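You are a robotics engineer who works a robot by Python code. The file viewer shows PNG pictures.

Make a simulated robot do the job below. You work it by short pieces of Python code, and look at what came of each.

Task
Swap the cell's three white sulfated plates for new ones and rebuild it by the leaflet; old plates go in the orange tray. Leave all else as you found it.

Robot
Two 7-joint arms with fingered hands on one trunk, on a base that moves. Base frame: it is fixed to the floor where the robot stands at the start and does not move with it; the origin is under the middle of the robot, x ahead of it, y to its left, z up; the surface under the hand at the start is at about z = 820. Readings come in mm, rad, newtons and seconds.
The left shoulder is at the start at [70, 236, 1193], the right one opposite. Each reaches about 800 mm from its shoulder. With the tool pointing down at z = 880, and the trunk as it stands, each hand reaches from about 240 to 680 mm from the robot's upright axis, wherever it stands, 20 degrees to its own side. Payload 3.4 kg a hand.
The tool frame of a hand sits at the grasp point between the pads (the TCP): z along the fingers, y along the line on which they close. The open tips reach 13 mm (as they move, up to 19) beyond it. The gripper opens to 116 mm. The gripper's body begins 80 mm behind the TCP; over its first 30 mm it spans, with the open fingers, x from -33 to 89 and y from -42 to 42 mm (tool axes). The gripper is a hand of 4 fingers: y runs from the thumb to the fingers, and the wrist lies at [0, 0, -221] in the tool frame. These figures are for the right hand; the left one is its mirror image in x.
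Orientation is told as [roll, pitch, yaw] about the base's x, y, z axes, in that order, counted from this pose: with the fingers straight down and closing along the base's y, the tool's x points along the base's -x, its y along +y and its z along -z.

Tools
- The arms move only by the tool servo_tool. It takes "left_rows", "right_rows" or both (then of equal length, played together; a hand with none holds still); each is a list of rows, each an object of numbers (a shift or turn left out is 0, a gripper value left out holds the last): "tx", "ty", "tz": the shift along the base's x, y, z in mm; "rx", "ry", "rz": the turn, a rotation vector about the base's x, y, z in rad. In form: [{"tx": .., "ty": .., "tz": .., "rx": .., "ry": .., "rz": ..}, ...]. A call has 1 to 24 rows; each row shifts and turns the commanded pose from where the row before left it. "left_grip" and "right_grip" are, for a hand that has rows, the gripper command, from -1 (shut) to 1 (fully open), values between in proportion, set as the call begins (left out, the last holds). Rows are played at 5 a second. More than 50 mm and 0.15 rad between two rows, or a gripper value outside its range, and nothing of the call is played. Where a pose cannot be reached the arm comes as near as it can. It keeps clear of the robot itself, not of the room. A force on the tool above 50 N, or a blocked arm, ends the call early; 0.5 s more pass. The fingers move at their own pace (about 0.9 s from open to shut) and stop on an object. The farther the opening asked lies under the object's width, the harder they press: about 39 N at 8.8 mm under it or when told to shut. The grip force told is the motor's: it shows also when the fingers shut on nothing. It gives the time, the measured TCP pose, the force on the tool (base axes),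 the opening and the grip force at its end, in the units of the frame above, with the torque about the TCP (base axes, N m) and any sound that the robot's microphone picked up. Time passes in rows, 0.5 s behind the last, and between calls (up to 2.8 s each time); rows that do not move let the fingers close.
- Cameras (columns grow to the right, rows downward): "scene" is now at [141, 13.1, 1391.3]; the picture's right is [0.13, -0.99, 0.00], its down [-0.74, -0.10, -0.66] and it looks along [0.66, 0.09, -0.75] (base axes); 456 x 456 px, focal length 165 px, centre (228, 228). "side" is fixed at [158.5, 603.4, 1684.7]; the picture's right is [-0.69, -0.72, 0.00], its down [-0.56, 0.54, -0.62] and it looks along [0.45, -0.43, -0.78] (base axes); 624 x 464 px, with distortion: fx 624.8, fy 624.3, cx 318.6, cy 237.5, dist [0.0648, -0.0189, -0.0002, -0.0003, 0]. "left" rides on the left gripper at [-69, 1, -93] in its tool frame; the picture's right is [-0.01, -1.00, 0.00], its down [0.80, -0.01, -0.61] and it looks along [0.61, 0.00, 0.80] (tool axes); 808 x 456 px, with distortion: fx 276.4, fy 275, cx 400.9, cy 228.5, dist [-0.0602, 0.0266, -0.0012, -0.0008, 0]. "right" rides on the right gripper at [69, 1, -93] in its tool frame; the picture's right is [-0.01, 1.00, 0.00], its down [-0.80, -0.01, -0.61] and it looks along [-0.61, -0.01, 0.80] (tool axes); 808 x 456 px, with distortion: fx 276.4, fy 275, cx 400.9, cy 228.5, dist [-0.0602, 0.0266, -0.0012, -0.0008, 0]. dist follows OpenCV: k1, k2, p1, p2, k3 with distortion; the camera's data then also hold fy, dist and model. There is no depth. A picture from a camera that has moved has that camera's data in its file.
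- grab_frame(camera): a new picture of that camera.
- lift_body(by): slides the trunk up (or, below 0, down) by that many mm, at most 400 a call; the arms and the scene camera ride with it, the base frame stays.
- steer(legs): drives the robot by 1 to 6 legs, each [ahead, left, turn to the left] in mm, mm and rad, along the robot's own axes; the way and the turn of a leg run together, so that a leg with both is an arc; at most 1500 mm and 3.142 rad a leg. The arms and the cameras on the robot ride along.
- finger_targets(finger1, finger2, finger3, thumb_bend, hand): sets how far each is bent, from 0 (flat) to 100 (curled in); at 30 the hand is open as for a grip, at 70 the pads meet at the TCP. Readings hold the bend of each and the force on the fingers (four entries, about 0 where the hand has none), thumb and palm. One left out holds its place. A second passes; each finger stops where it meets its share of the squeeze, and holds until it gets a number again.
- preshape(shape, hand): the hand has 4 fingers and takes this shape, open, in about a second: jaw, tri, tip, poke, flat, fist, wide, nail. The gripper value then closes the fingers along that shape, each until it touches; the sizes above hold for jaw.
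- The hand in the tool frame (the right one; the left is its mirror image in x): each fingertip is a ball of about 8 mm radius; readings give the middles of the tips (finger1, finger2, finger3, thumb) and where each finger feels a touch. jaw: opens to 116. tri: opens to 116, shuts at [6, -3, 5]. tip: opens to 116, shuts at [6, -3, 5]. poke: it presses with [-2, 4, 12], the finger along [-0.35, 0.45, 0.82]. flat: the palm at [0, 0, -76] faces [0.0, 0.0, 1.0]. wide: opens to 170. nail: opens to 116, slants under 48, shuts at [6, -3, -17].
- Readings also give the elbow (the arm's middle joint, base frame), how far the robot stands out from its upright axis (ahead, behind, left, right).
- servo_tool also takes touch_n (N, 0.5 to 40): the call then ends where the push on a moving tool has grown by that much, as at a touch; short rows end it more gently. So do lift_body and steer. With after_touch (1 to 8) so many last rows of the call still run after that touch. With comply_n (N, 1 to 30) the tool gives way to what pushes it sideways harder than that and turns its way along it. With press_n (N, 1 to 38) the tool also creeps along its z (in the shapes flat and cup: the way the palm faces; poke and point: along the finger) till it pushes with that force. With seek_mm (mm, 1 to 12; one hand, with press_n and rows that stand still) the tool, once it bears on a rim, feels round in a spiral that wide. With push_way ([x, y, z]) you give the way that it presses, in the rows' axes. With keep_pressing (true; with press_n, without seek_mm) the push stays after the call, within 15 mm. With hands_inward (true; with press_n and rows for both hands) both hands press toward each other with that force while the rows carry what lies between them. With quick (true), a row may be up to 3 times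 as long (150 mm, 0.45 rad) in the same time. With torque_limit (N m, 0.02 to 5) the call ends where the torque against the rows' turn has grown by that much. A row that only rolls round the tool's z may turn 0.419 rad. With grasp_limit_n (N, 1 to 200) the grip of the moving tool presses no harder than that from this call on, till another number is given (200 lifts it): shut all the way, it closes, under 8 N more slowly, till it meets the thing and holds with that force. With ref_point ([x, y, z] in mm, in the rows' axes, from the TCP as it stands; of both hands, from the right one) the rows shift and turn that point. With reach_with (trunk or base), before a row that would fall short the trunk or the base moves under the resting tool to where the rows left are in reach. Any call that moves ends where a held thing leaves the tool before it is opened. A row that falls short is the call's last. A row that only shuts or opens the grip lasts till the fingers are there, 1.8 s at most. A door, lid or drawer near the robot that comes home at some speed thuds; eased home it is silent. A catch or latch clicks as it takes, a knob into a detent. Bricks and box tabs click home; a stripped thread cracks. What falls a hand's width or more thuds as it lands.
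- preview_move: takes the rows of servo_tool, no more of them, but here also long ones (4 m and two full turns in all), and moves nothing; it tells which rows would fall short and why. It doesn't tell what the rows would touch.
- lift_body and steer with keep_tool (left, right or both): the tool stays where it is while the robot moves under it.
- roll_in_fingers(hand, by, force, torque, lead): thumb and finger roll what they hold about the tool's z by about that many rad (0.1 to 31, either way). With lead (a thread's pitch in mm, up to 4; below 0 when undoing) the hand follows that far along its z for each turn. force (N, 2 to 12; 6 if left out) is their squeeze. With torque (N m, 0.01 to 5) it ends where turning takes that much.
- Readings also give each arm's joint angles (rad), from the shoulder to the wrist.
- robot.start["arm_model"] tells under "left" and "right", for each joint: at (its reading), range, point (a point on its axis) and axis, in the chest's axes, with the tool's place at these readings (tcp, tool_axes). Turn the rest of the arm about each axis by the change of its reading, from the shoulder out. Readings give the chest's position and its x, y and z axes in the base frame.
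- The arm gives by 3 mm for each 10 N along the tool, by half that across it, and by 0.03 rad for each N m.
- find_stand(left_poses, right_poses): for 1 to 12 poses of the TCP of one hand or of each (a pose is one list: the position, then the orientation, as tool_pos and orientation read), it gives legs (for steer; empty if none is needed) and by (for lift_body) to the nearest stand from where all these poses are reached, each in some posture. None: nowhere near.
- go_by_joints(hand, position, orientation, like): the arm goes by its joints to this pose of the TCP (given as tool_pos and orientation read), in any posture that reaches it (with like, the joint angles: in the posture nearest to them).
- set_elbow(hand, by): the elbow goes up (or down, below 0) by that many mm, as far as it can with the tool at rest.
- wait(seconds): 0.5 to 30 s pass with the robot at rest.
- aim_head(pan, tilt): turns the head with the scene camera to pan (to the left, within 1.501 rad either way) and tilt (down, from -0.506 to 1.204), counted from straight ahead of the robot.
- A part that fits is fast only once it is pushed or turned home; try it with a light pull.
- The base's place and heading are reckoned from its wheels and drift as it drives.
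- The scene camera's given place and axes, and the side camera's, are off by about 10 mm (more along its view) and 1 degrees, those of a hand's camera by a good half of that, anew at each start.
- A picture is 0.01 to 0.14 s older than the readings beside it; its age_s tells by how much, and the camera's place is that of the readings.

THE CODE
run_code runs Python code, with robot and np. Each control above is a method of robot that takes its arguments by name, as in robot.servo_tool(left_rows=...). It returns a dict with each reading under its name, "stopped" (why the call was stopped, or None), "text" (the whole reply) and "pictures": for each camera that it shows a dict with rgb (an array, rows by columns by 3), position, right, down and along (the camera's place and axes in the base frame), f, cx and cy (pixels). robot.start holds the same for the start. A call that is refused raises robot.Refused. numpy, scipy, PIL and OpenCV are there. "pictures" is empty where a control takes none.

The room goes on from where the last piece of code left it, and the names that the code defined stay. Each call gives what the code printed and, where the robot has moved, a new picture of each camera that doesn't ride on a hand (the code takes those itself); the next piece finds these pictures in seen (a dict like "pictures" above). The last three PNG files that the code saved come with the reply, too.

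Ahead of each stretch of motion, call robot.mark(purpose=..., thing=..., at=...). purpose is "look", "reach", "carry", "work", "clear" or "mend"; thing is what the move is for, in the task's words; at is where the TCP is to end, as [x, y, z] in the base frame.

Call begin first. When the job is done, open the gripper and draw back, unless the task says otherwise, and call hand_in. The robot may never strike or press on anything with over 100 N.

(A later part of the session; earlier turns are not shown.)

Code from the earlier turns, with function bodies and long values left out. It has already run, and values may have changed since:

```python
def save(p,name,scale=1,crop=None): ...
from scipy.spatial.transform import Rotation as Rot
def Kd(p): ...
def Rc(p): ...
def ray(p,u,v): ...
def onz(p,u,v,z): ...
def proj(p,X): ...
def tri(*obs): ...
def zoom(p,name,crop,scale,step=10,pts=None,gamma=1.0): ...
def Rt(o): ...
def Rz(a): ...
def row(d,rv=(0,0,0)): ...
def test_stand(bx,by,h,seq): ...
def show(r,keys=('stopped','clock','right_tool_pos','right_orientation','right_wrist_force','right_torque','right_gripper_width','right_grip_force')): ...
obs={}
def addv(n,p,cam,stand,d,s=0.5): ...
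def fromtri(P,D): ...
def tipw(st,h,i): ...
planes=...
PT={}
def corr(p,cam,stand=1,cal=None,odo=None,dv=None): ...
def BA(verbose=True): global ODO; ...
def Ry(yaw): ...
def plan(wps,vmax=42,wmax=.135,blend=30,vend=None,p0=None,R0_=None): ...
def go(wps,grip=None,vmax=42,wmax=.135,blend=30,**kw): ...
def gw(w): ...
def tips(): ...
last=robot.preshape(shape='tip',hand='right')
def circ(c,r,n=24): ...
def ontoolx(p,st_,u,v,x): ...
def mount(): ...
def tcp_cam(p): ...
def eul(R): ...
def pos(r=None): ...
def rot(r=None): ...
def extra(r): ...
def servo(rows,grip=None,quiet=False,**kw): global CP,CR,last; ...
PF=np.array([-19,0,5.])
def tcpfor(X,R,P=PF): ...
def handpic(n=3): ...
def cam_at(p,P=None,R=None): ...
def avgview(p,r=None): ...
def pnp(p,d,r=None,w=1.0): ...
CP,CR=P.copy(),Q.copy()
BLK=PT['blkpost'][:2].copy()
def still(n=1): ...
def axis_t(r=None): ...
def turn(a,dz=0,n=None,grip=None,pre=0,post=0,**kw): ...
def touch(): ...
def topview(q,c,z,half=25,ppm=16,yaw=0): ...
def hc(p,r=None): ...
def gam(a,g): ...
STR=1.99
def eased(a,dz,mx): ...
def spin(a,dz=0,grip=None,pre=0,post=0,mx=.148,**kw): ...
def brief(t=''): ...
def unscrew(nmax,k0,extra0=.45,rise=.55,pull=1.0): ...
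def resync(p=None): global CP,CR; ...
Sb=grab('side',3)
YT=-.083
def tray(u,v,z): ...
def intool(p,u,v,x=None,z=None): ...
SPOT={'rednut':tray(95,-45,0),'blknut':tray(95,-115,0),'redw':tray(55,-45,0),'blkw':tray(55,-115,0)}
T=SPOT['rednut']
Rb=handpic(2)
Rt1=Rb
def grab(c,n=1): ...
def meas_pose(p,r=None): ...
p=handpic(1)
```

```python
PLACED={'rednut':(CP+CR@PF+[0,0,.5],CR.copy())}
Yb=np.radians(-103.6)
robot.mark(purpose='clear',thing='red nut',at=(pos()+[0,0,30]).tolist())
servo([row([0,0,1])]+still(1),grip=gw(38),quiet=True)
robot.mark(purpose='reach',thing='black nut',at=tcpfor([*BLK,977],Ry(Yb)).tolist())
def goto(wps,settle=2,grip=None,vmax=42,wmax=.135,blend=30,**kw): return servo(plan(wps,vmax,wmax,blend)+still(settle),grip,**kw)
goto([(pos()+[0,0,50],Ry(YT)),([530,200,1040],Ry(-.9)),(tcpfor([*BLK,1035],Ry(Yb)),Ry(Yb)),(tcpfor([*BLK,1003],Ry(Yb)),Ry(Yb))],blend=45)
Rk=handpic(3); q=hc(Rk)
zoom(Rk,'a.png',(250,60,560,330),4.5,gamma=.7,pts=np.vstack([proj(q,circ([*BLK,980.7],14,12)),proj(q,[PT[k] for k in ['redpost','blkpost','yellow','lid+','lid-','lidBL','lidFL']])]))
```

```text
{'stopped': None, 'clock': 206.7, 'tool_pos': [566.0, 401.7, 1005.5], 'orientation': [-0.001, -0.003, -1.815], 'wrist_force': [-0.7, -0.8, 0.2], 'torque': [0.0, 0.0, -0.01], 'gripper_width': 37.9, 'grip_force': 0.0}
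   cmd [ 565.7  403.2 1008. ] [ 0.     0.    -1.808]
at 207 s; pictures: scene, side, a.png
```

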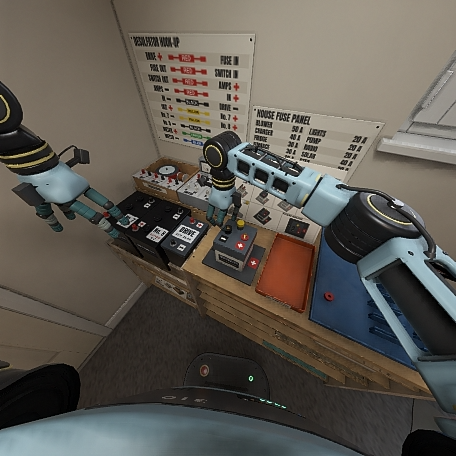

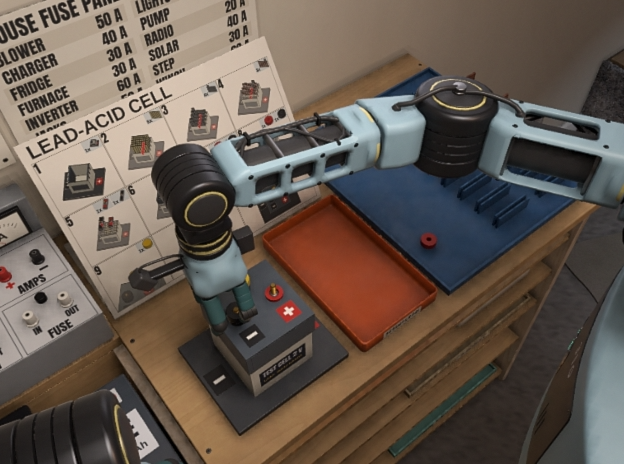

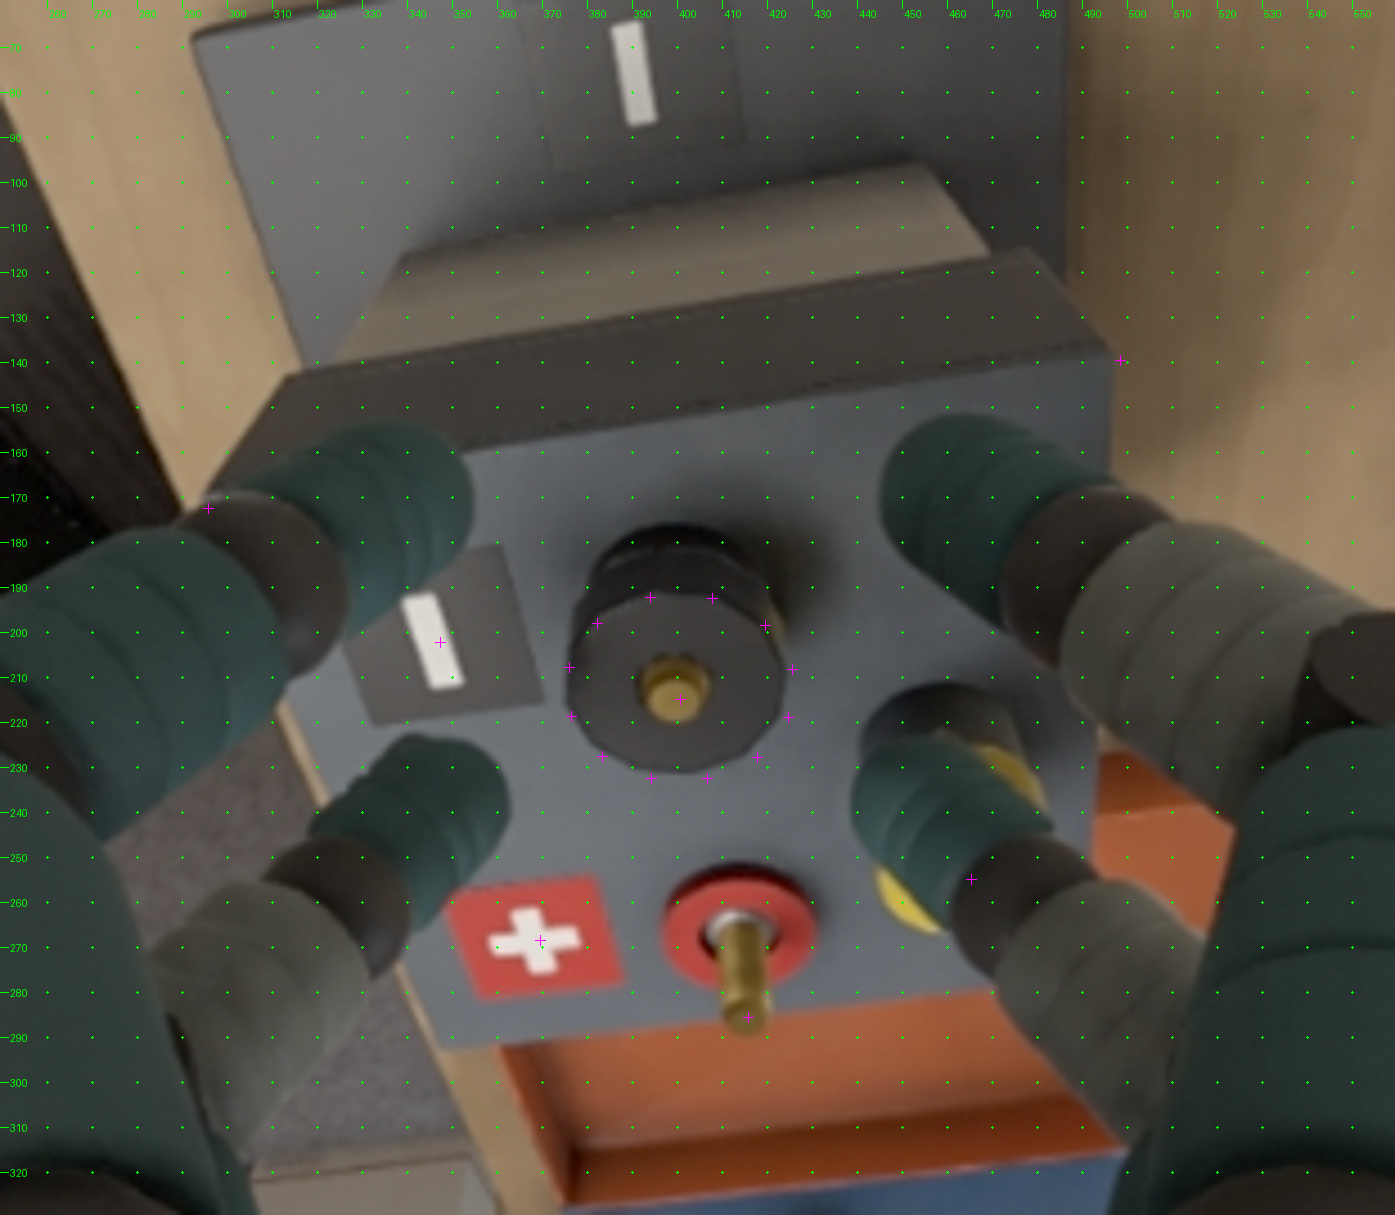

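```python
dk={'blkpost':(399,215),'redpost':(415.3,285.8),'lid+':(368.3,268.4),'lid-':(345.6,202),'lidBL':(497,138.5),'lidFR':(347,292.5),'baseFL':(292.5,67.7),'base-':(390.4,76)}
obs[('S','base-')]=(218.8,379.2,.5); planes[1].append('base-')
addv('Rk',avgview(Rk),'right',1,dk)
BA()
RED=PT['redpost'][:2].copy(); BLK=PT['blkpost'][:2].copy()
CP,CR=pnp(Rk,dk); print(CP,eul(CR))
go([(tcpfor([*BLK,976.5],Ry(Yb)),Ry(Yb))],vmax=12,touch_n=8)
if not last['stopped']:
    robot.mark(purpose='work',thing='black nut',at=tcpfor([*BLK,977],Ry(Yb+STR)).tolist())
    spin(.3,0.05,grip=gw(2),pre=3,post=0,mx=.06,grasp_limit_n=200,torque_limit=.7); brief('loosen'); touch()
    if not last['stopped']:
        spin(STR-.3,.4,post=3,torque_limit=.6); brief('stroke 1'); touch()
Rb=handpic(2); save(Rb,'b.png',4,(280,100,540,300))
```

```text
cost 48.4 odo [-1.416  3.676 -0.003]
side [-2.9235 -4.0022  5.8894  0.0027  0.012   0.0056]
scene [ 2.5034 -0.4584  5.5453  0.0026 -0.0167 -0.0001]
right [ 0.5672  5.5146 -7.6851 -0.0001 -0.0019  0.0005]
S {'trayFL': [1.3, -0.5], 'f1_2': [-1.0, -1.1], 'base-': [0.5, 0.9]}
R0 {'redpost': [-0.1, 1.2]}
C0 {}
R1 {}
C1 {'lidFL': [-0.3, -1.2]}
R2 {'f3_2': [-1.2, 0.6]}
R3 {'f3_3': [-0.3, 1.2]}
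Rk {}
{'base+': [552.9, 278.1, 834.9], 'base-': [565.3, 432.5, 834.8], 'baseBR': [633.5, 249.8, 834.6], 'baseFL': [484.0, 460.5, 834.5], 'baseFR': [467.2, 264.2, 834.4], 'blkpost': [560.9, 384.9, 982.3], 'caseFRb': [500.4, 308.0, 837.3], 'greylugL': [545.5, -282.3, 934.0], 'greylugR': [541.7, -296.4, 938.2], 'lid+': [522.3, 328.9, 961.1], 'lid-': [527.6, 388.4, 961.2], 'lidBL': [620.8, 406.1, 960.9], 'lidBR': [610.8, 295.5, 960.9], 'lidFL': [505.8, 415.1, 961.0], 'lidFR': [496.4, 305.3, 960.2], 'peg1': [799.4, -255.5, 832.0], 'redpost': [556.5, 325.8, 982.6], 'screwB': [717.4, 487.4, 822.3], 'screwF': [498.7, 504.0, 822.1], 'tableFR': [376.7, -331.2, 822.2], 'trayBL': [868.9, 33.8, 836.6], 'trayBR': [842.7, -355.4, 836.6], 'trayFL': [434.7, 67.4, 836.5], 'trayFR': [406.2, -318.6, 836.6], 'yellow': [591.7, 352.4, 988.8]}
pnp shift [ 0.2631 -0.2539 -0.1713  0.0002 -0.0004  0.0001] res 0.6
[ 565.33226964  400.92860879 1004.59774657] [-0.00042384 -0.00386641 -1.81389339]
{'stopped': None, 'clock': 208.1, 'tool_pos': [566.8, 402.9, 982.7], 'orientation': [-0.006, 0.001, -1.803], 'wrist_force': [-0.1, 0.3, -0.7], 'torque': [0.01, -0.05, 0.0], 'gripper_width': 37.9, 'grip_force': 0.2}
   cmd [565.4 403.4 981.5] [ 0.     0.    -1.808]
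loosen None t 215.3 p [561.2, 403.6, 981.4] yaw -1.511 F [0.5, 1.0, -0.3] T -0.141 ff [0.1, 35.7, 34.9, 0.0] w 8.9 cz 981.6
['right_touch: [-, [-18.0, 13.4, 4.4], [-19.3, -13.8, 3.7], -]']
stroke 1 None t 218.6 p [544.1, 382.7, 982.1] yaw 0.188 F [-0.2, 3.2, 1.9] T -0.08 ff [0.0, 37.1, 33.8, 0.1] w 8.8 cz 981.9
['right_touch: [-, [-18.4, 13.9, 3.9], [-19.2, -13.5, 4.0], -]']
at 219 s; pictures: scene, side, b.png
```

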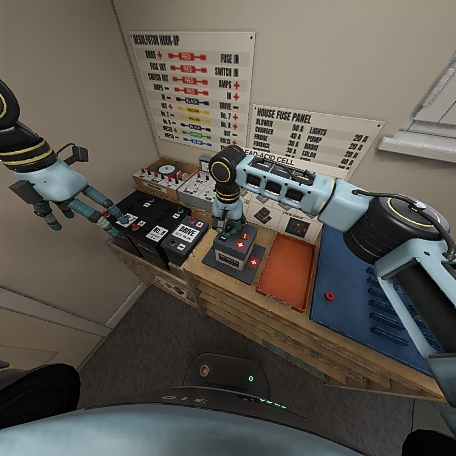

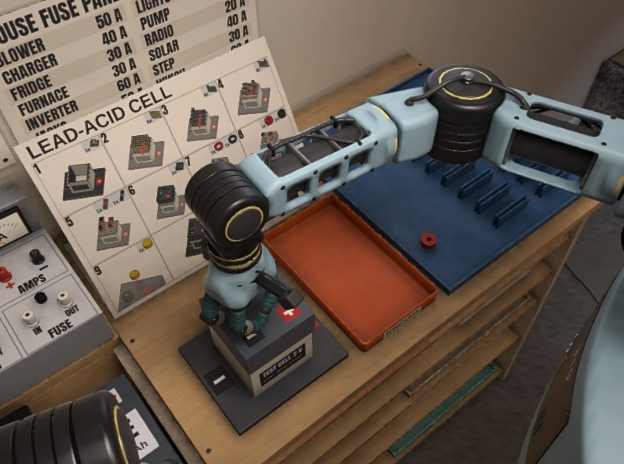

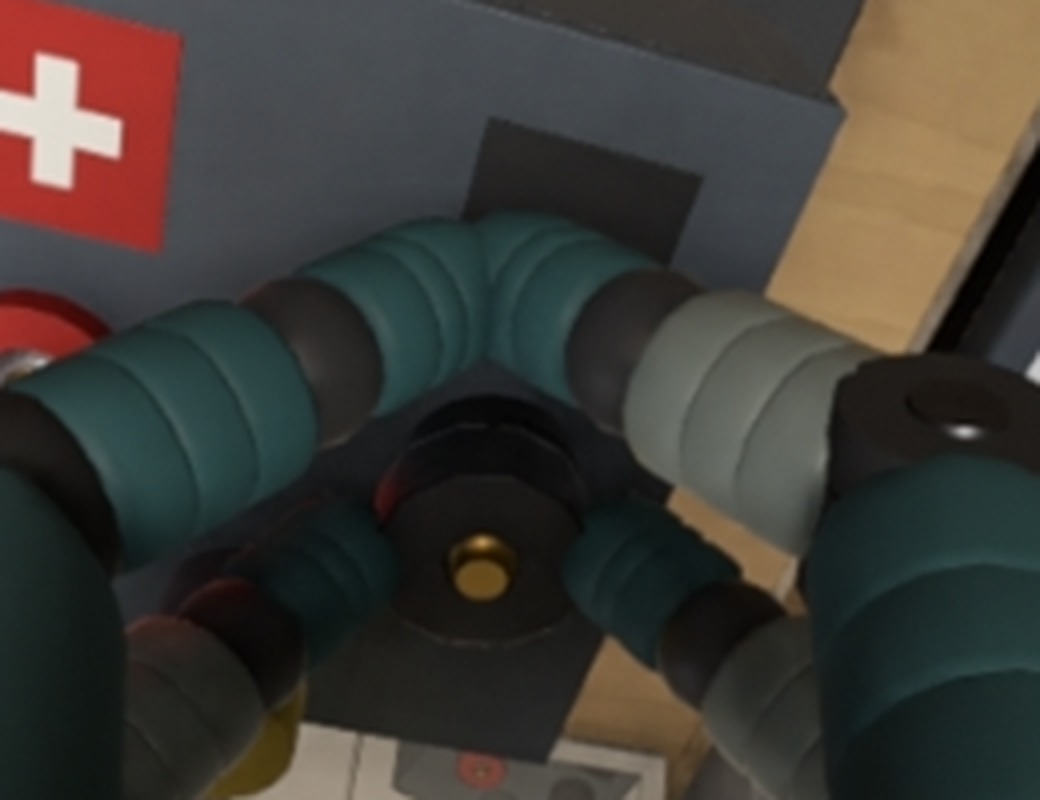

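```python
def back(a,target,grip):
    """open and turn back, ending with the pinch point at target"""
    d=np.array(target)-(CP+CR@PF); rs=eased(a,0,.148); n=len(rs)
    for w in rs: w['tx']+=d[0]/n; w['ty']+=d[1]/n; w['tz']+=d[2]/n
    return servo(still(1)+rs,grip=grip,ref_point=(CR@PF).tolist(),quiet=True)
def fuse(g=.35):
    global CP
    CP=CP+g*(pos(last)-CP)
for k in range(2,12):
    back(-STR,[*BLK,976.8+.43*(k-1)],gw(35)); 
    if last['stopped']: brief('back'); break
    fuse()
    spin(STR,.5,grip=gw(2),pre=2,post=0,grasp_limit_n=16); brief(f'stroke {k}')
    if last['stopped']: break
Rb=handpic(2); save(Rb,'b.png',4,(280,100,540,300))
```

```text
stroke 2 None t 233.9 p [544.2, 381.3, 983.0] yaw 0.184 F [-0.6, 2.9, -0.2] T -0.056 ff [0.1, 15.2, 13.1, 0.0] w 6.6 cz 982.9
stroke 3 None t 247.2 p [541.5, 382.1, 982.4] yaw 0.186 F [0.0, -0.1, 1.5] T -0.068 ff [0.0, 14.7, 15.2, 0.0] w 7.5 cz 983.0
stroke 4 None t 257.4 p [543.8, 382.9, 983.7] yaw 0.186 F [-0.8, 1.4, 1.4] T -0.019 ff [0.0, 14.2, 13.0, 0.1] w 5.6 cz 983.1
stroke 5 None t 270.4 p [543.1, 382.3, 981.8] yaw 0.182 F [-0.1, 1.2, 0.9] T -0.023 ff [0.0, 14.4, 13.6, 0.1] w 6.7 cz 983.8
stroke 6 None t 283.5 p [544.0, 381.0, 982.7] yaw 0.184 F [0.8, 1.4, 0.9] T -0.003 ff [0.1, 15.2, 13.5, 0.0] w 7.4 cz 983.8
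stroke 7 None t 293.3 p [542.5, 381.2, 982.7] yaw 0.184 F [0.1, 1.8, -1.3] T -0.063 ff [0.1, 15.7, 14.0, 0.0] w 5.0 cz 984.6
stroke 8 None t 306.3 p [543.3, 382.7, 983.1] yaw 0.187 F [0.0, 1.1, 2.2] T 0.019 ff [0.0, 15.1, 13.4, 0.0] w 5.0 cz 984.8
stroke 9 None t 319.4 p [544.5, 382.0, 983.7] yaw 0.184 F [-0.5, 2.3, 2.3] T -0.025 ff [0.0, 15.3, 13.4, 0.1] w 8.2 cz 985.2
stroke 10 None t 332.6 p [542.6, 381.1, 982.3] yaw 0.189 F [-0.2, 3.0, -0.4] T -0.017 ff [0.0, 15.1, 12.2, 0.0] w 8.7 cz 985.1
stroke 11 None t 345.8 p [543.3, 381.9, 985.0] yaw 0.183 F [-0.5, 1.9, 0.2] T -0.077 ff [0.0, 15.3, 14.1, 0.1] w 6.4 cz 986.1
at 346 s; pictures: scene, side, b.png
```

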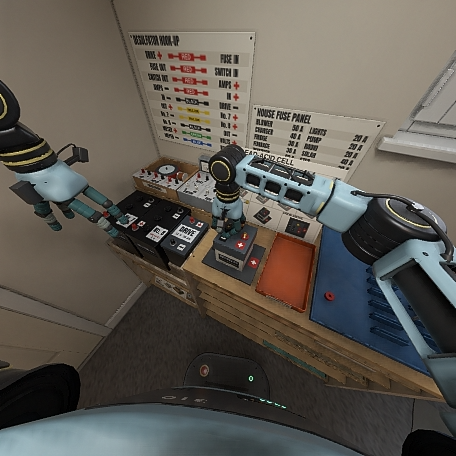

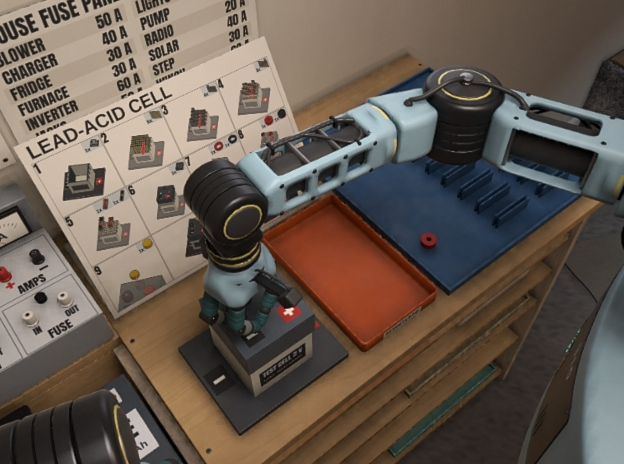

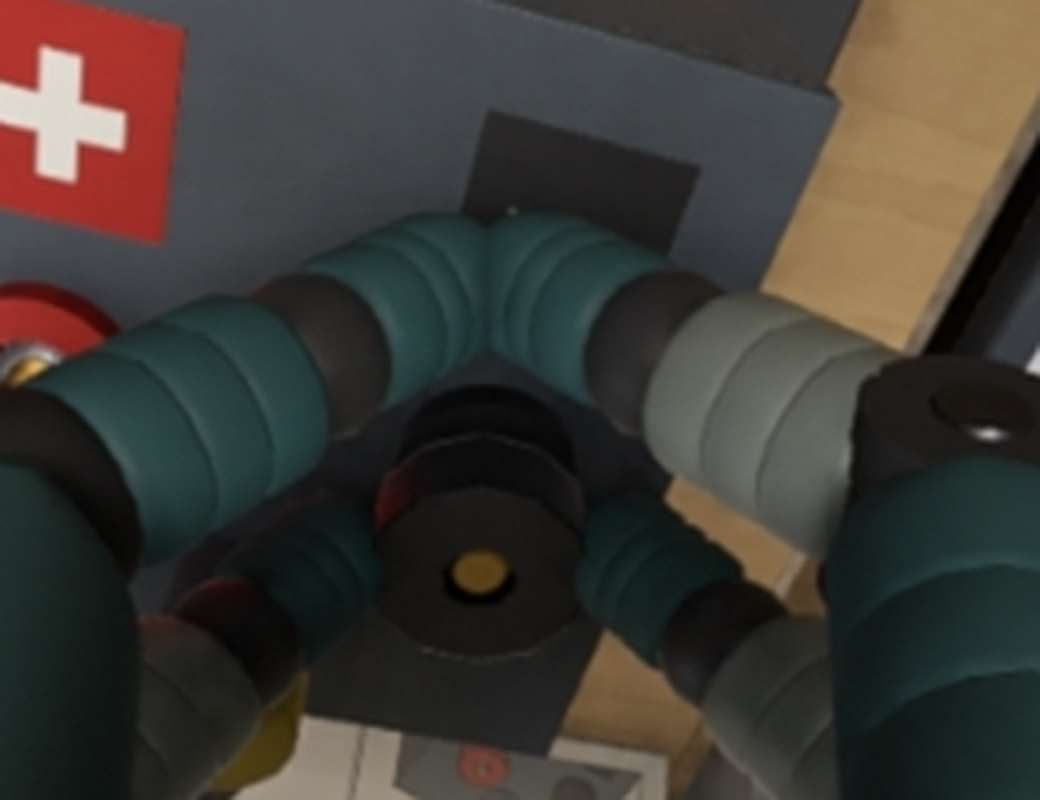

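```python
free=False
for k in range(12,16):
    back(-STR,[*BLK,981.3],gw(35)); fuse()
    if last['stopped']: brief('back'); break
    spin(STR,3.0 if k>12 else .5,grip=gw(2),pre=2,post=3 if k>12 else 0,grasp_limit_n=16); brief(f'stroke {k}')
    if last['stopped']: break
    if k>12 and last['right_wrist_force'][2]>-1.3: free=True; break
if free:
    robot.mark(purpose='carry',thing='black nut',at=tcpfor(SPOT['blknut']+[0,0,836],Ry(YT)).tolist())
    servo([row([0,0,3])]*2+[row([0,0,4])]*4,touch_n=5,quiet=True); brief('lift')
Rb=handpic(2); save(Rb,'b.png',4,(280,100,540,300))
```

```text
stroke 12 None t 361.0 p [543.1, 380.3, 983.9] yaw 0.181 F [-0.5, 2.3, -0.9] T -0.035 ff [0.0, 14.4, 12.7, 0.0] w 6.8 cz 985.6
stroke 13 None t 374.3 p [543.4, 382.9, 986.8] yaw 0.185 F [-0.6, 1.3, 0.1] T -0.026 ff [0.1, 14.1, 13.3, 0.0] w 5.1 cz 988.0
lift None t 376.0 p [543.2, 380.5, 1008.0] yaw 0.184 F [-0.6, 0.7, -0.4] T -0.055 ff [0.1, 13.6, 13.5, 0.1] w 5.1 cz 1010.0
at 376 s; pictures: scene, side, b.png
```

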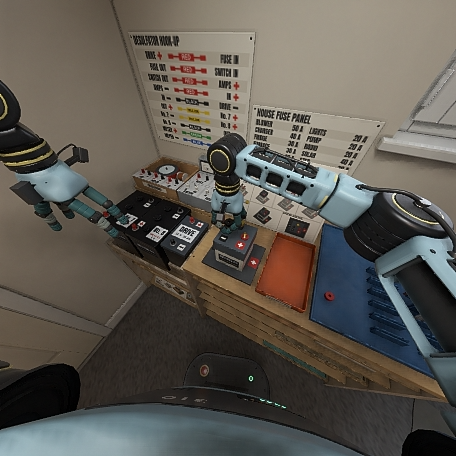

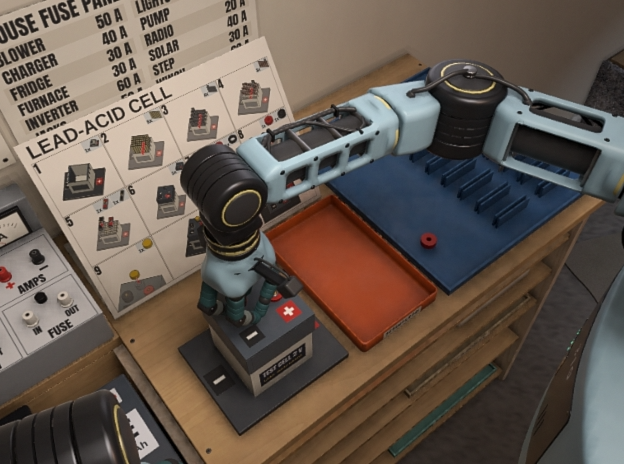

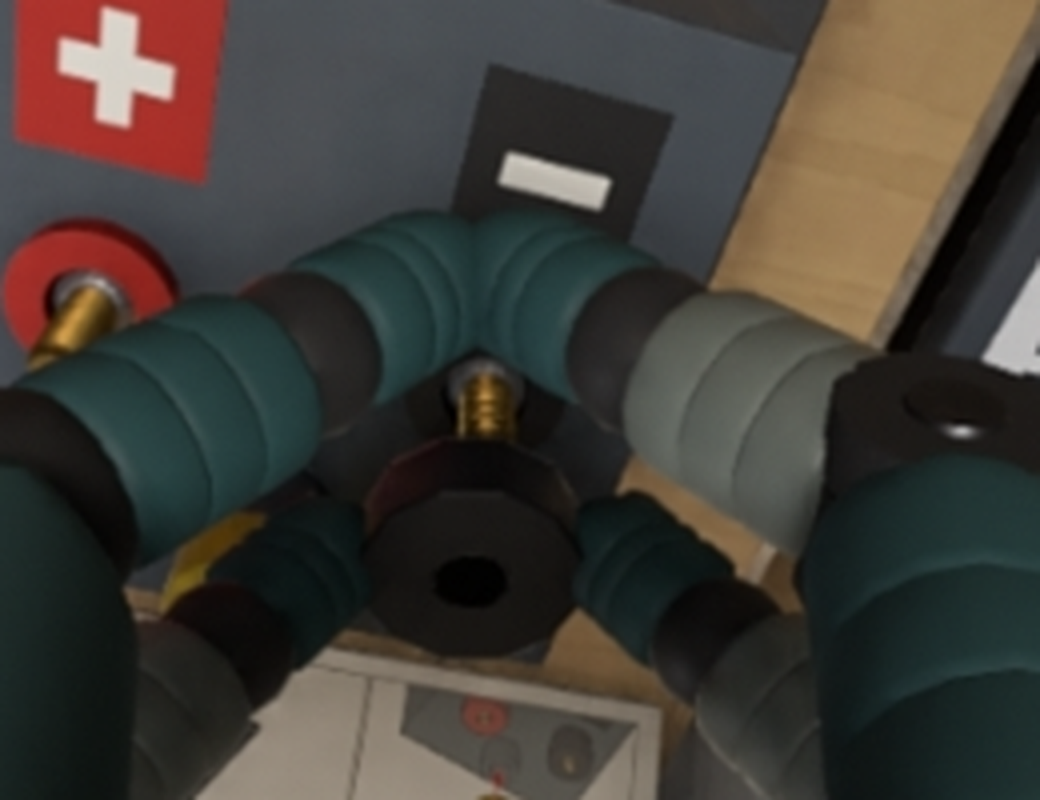

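```python
qt=corr(Rt1,'right')
def totray(X): return Rz(-YT)@(np.array(X)-[434.7,67.3,0])
print([totray(onz(qt,*uv,827)).round(0) for uv in [(141,126),(152,147),(186,205),(217,260)]])
SPOT['blknut']=tray(95,-108,0); SPOT['blkw']=tray(55,-108,0)
resync(Rb)
T=SPOT['blknut']
goto([(pos()+[-3,-15,22],Ry(.15)),([525,230,1030],Ry(.05)),(tcpfor(T+[0,20,920],Ry(YT)),Ry(YT)),(tcpfor(T+[0,0,843],Ry(YT)),Ry(YT))],blend=50,settle=0)
servo([row([0,0,-1.5])]*9,touch_n=3,quiet=True); brief()
Rb=handpic(2); save(Rb,'b.png',2)
```

```text
[array([  46., -163.,  827.]), array([  56., -164.,  827.]), array([  88., -163.,  827.]), array([ 130., -164.,  827.])]
{'stopped': None, 'clock': 379.9, 'tool_pos': [502.1, -45.5, 850.9], 'orientation': [0.001, 0.004, -0.077], 'wrist_force': [-0.1, 1.3, -0.8], 'torque': [-0.01, 0.01, 0.01], 'gripper_width': 5.1, 'grip_force': 16.0}
   cmd [501.5 -46.6 848. ] [ 0.     0.    -0.083]
["stopped in row 9 (right hand): the force on the tool changed by as much as was asked; the commanded pose now lies on the row's line, as far along as the tool got"]
 stopped in row 9 (right hand): the force on the tool changed by as much as was asked; the commanded pose now lies on the row's line, as far along as the tool got t 382.3 p [501.2, -46.3, 839.7] yaw -0.077 F [0.8, -0.3, 1.3] T 0.015 ff [0.1, 14.3, 14.0, 0.1] w 5.2 cz 839.7
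at 382 s; pictures: scene, side, b.png
```

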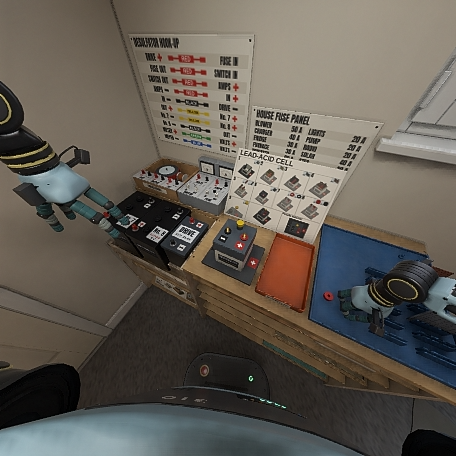

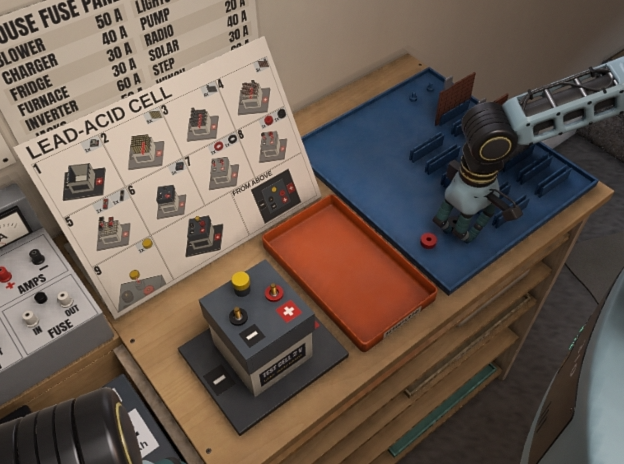

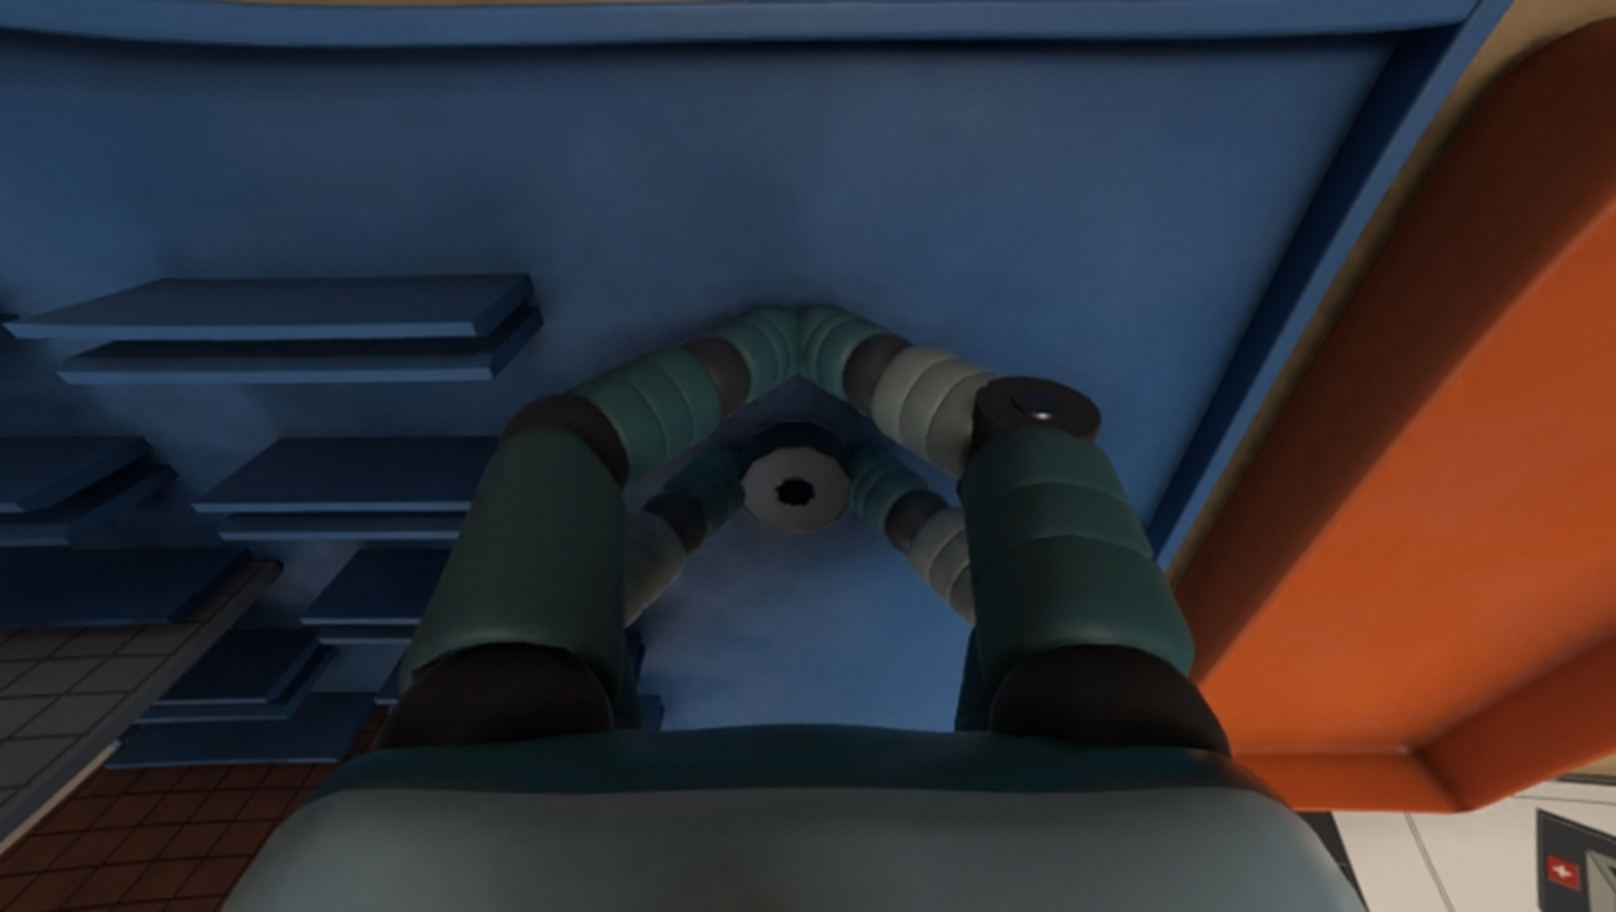

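```python
resync(Rb); PLACED['blknut']=(CP+CR@np.array([-19,-1.3,5]),CR.copy())
robot.mark(purpose='clear',thing='black nut',at=(pos()+[0,0,30]).tolist())
servo([row([0,0,.5])]+still(1),grip=gw(38),quiet=True)
Yw=np.radians(70)
robot.mark(purpose='reach',thing='red washer',at=tcpfor([*RED,968],Ry(Yw)).tolist())
goto([(pos()+[0,0,50],Ry(YT)),([530,190,1030],Ry(.7)),(tcpfor([*RED,1030],Ry(Yw)),Ry(Yw))],blend=45,settle=0)
last=robot.preshape(shape='nail',hand='right')
goto([(tcpfor([*RED,992],Ry(Yw)),Ry(Yw))],grip=gw(36),vmax=14); tips()
Rk=handpic(3); q=hc(Rk)
zoom(Rk,'a.png',(250,60,560,330),4.5,gamma=.7,pts=np.vstack([proj(q,circ([*RED,965],13,12)),proj(q,[PT[k] for k in ['redpost','blkpost','yellow','lid+','lid-','lidBR','lidFR']])]))
Sb=grab('side',3); zoom(Sb,'b.png',(205,210,335,335),9,gamma=.7)
```

```text
{'stopped': None, 'clock': 386.6, 'tool_pos': [548.2, 308.9, 1033.7], 'orientation': [0.002, 0.0, 1.216], 'wrist_force': [0.3, -0.3, -0.4], 'torque': [0.04, 0.01, -0.03], 'gripper_width': 38.5, 'grip_force': 0.1}
   cmd [ 550.   307.9 1035. ] [0.    0.    1.222]
{'stopped': None, 'clock': 390.2, 'tool_pos': [548.6, 309.9, 996.3], 'orientation': [-0.004, -0.001, 1.217], 'wrist_force': [0.2, -0.1, -0.1], 'torque': [0.03, 0.0, 0.02], 'gripper_width': 34.5, 'grip_force': 0.0}
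   cmd [550.  307.9 997. ] [0.    0.    1.222]
tips [[19.0, 24.8, -16.6], [-19.0, 24.8, -16.8], [-19.1, -24.6, -16.9], [19.9, -25.1, -16.7]] bend [62.0, 61.0, 61.0, 48.0] ff [0.0, 0.0, 0.0, 0.0, 0.0, 0.0]
at 390 s; pictures: scene, side, a.png, b.png
```

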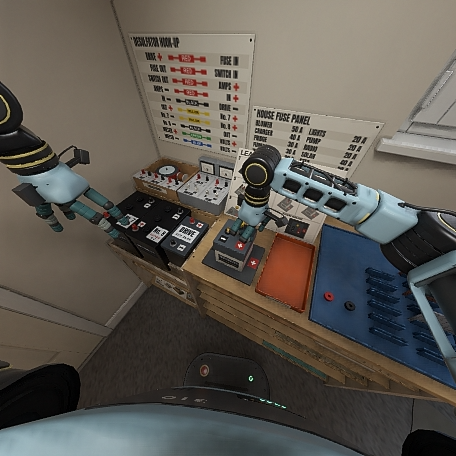

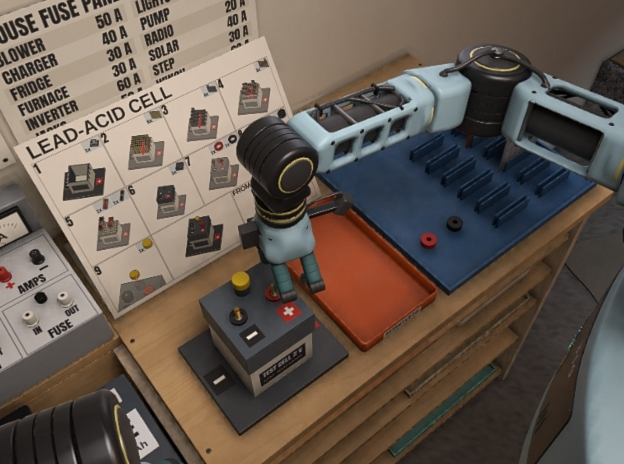

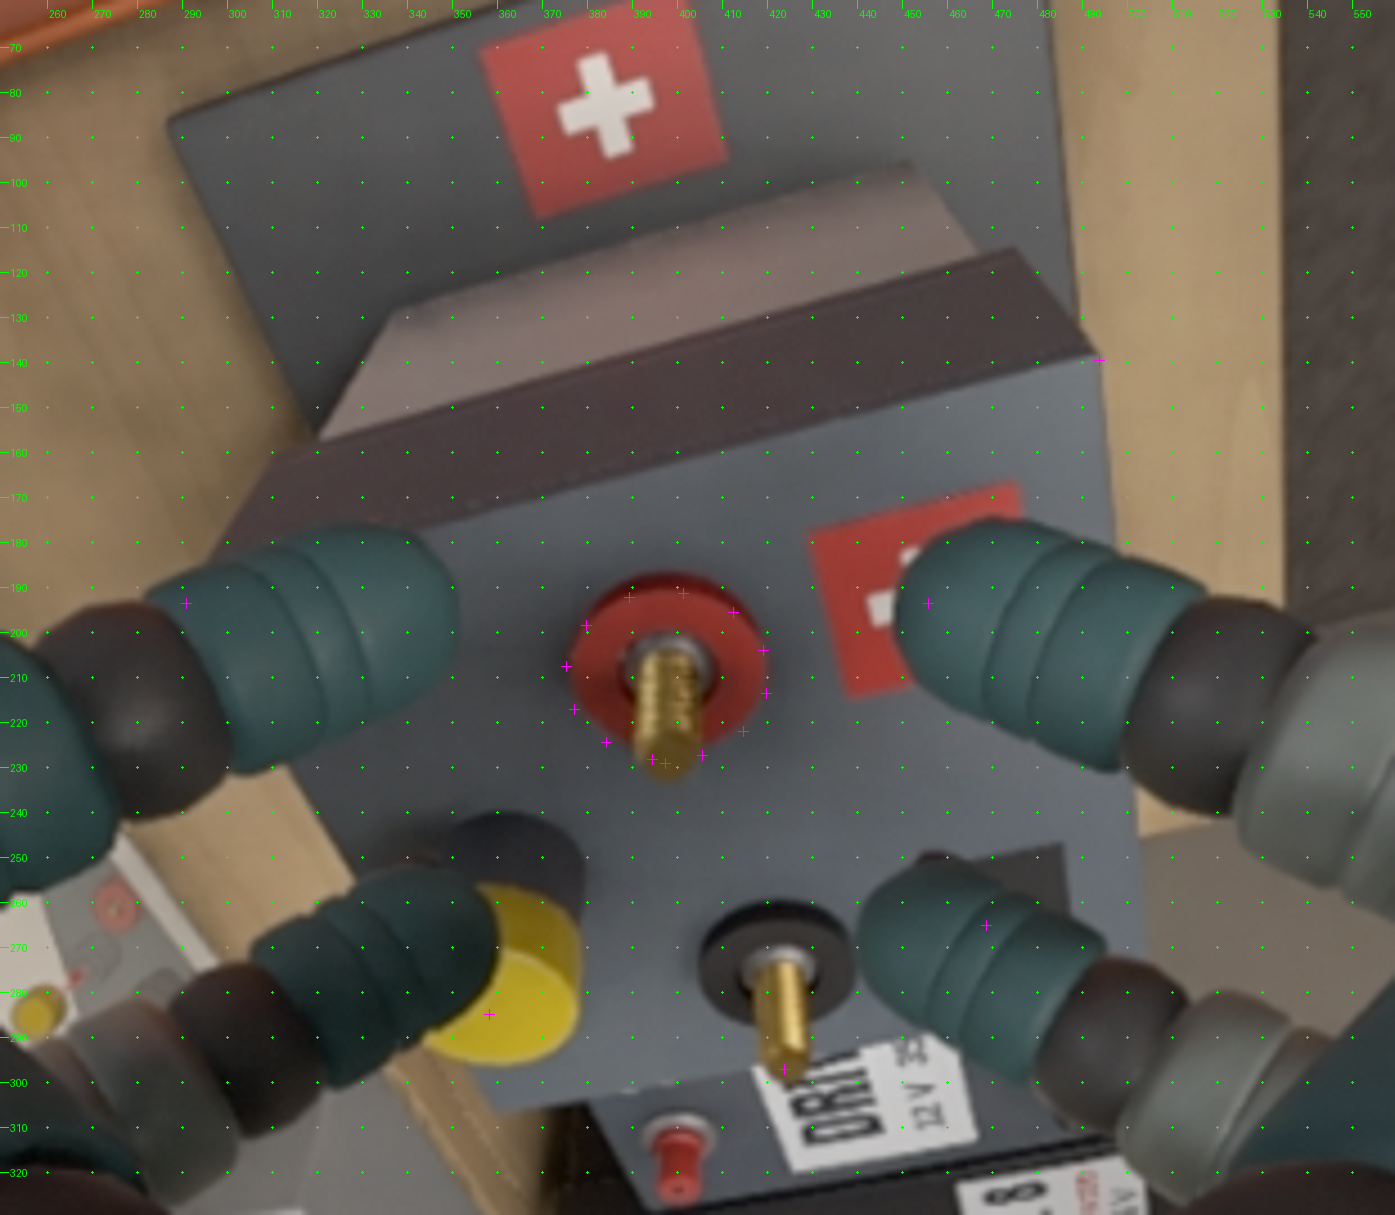

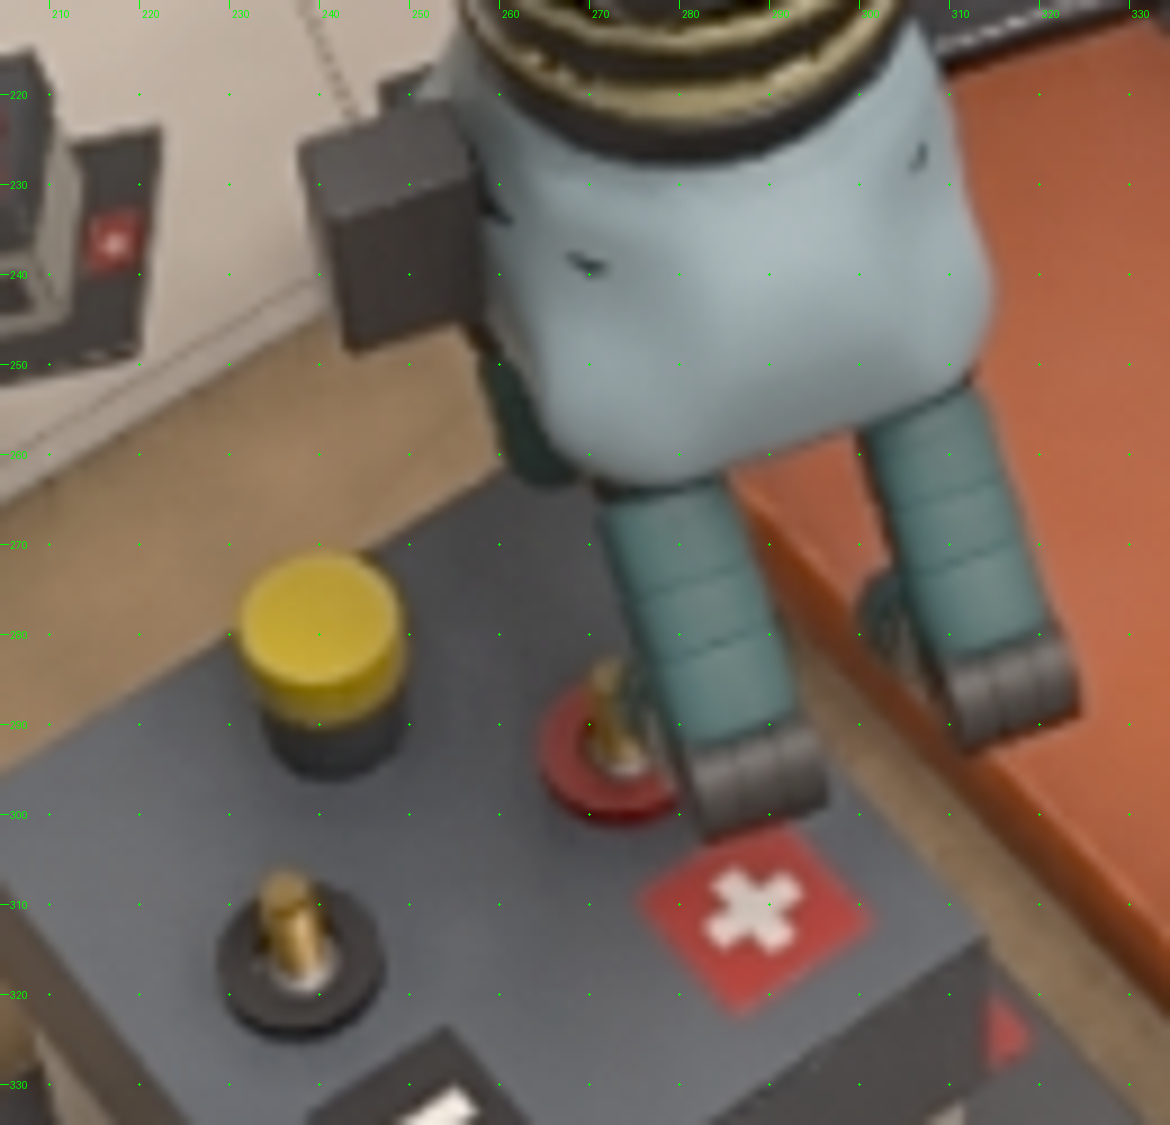

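```python
dk={'redpost':(397.8,228.5),'blkpost':(423.3,297),'lidFR':(494,138.3),'yellow':(360.5,283.5),'base+':(384,83),'baseBR':(286.5,86.5)}
addv('Rw',avgview(Rk),'right',1,dk)
CP,CR=pnp(Rk,dk); print(CP,eul(CR))
PFN=np.array([-19,0,-17.])
def pick_washer(xy,zsurf,yaw):
    go([(tcpfor([*xy,zsurf+12.5],Ry(yaw),PFN),Ry(yaw))],vmax=14)
    servo(still(4),press_n=3,quiet=True); brief('down'); touch()
    servo(still(5),grip=-1,press_n=3,grasp_limit_n=5,quiet=True); brief('shut'); touch(); tips()
pick_washer(RED,961,Yw)
Rb=handpic(2); save(Rb,'b.png',4,(280,140,540,340))
```

```text
pnp shift [ 0.3718 -0.0119  0.6934 -0.0004  0.0002 -0.0008] res 1.5
[548.96812509 308.09111693 996.39401714] [-0.00366072 -0.0010678   1.21628396]
{'stopped': None, 'clock': 391.6, 'tool_pos': [550.7, 307.7, 956.0], 'orientation': [-0.002, 0.001, 1.225], 'wrist_force': [-0.4, 0.1, -0.2], 'torque': [-0.02, -0.01, 0.03], 'gripper_width': 34.5, 'grip_force': 0.1}
   cmd [550.  307.9 956.5] [0.    0.    1.222]
down None t 393.0 p [550.5, 308.3, 951.6] yaw 1.225 F [-0.3, 1.2, -0.3] T -0.013 ff [0.0, 0.1, 0.0, 0.0] w 34.5 cz 951.6
[]
shut None t 395.7 p [549.4, 308.3, 953.0] yaw 1.225 F [0.2, 0.1, 2.2] T 0.013 ff [0.0, 4.2, 4.1, 0.0] w 3.6 cz 953.0
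['right_touch: [-, [-16.8, 12.0, -10.9], [-20.8, -11.7, -11.2], -]']
tips [[19.5, 6.8, -18.5], [-19.3, 15.0, -18.2], [-19.0, -15.0, -18.2], [18.4, -7.0, -17.8]] bend [76.0, 71.0, 71.0, 55.0] ff [0.0, 4.2, 4.1, 0.0, 0.0, 0.0]
at 396 s; pictures: scene, side, b.png
```

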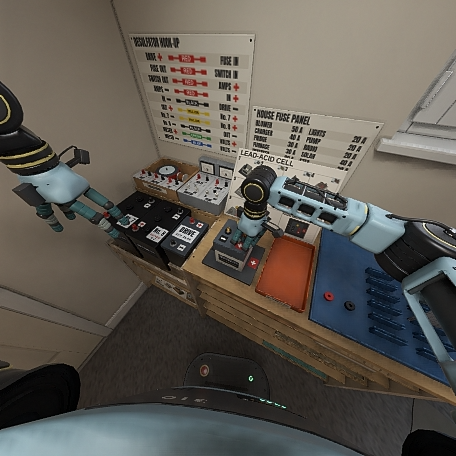

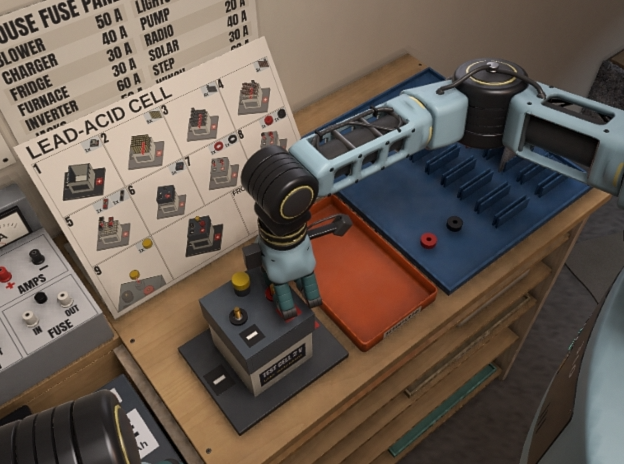

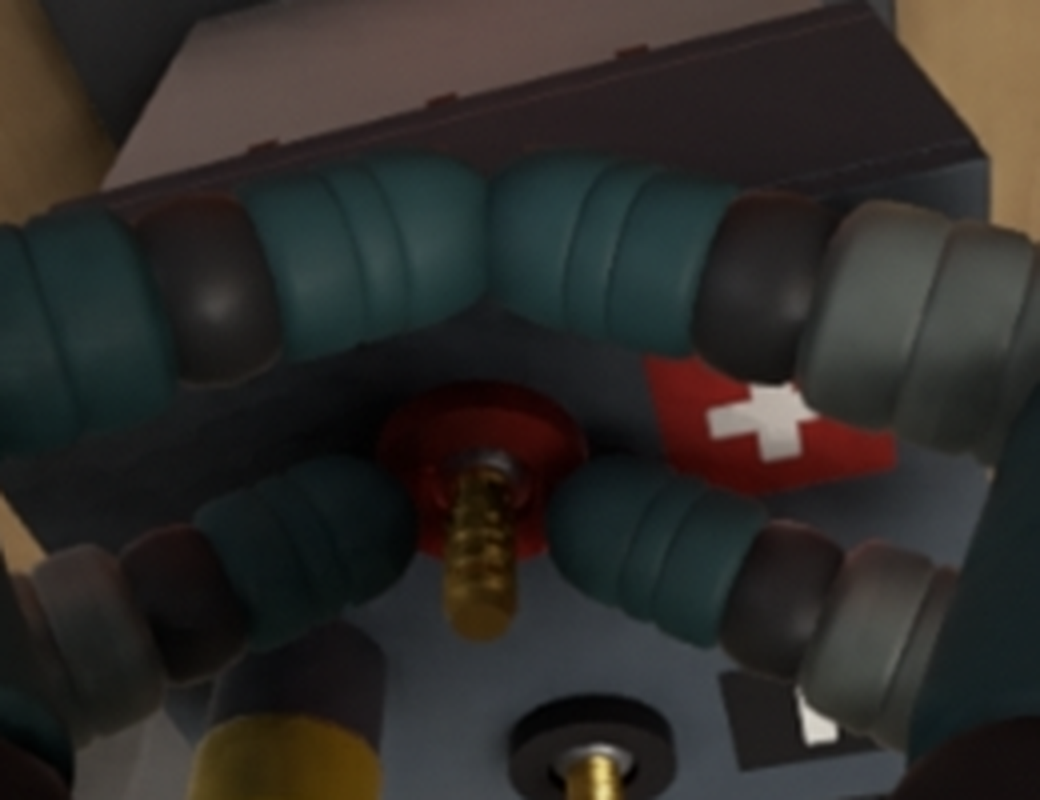

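```python
robot.mark(purpose='carry',thing='red washer',at=tcpfor(SPOT['redw']+[0,0,836],Ry(YT),PFN).tolist())
CR=Ry(eul(CR)[2])
servo([row([0,0,4])]+[row([0,0,8])]*4,quiet=True); brief('lift'); touch(); tips()
Rb=handpic(2); save(Rb,'b.png',4,(280,140,540,340))
```

```text
lift None t 397.3 p [550.7, 306.0, 985.9] yaw 1.225 F [-0.7, 1.2, -0.2] T -0.01 ff [0.1, 2.7, 2.7, 0.1] w 3.2 cz 989.0
['right_touch: [-, [-19.3, 12.5, -10.0], [-20.4, -12.3, -10.1], -]']
tips [[19.5, 6.8, -18.5], [-19.5, 13.9, -17.4], [-19.1, -13.0, -17.9], [18.4, -7.0, -17.8]] bend [76.0, 71.0, 71.0, 55.0] ff [0.1, 2.7, 2.7, 0.1, 0.0, 0.0]
at 397 s; pictures: scene, side, b.png
```

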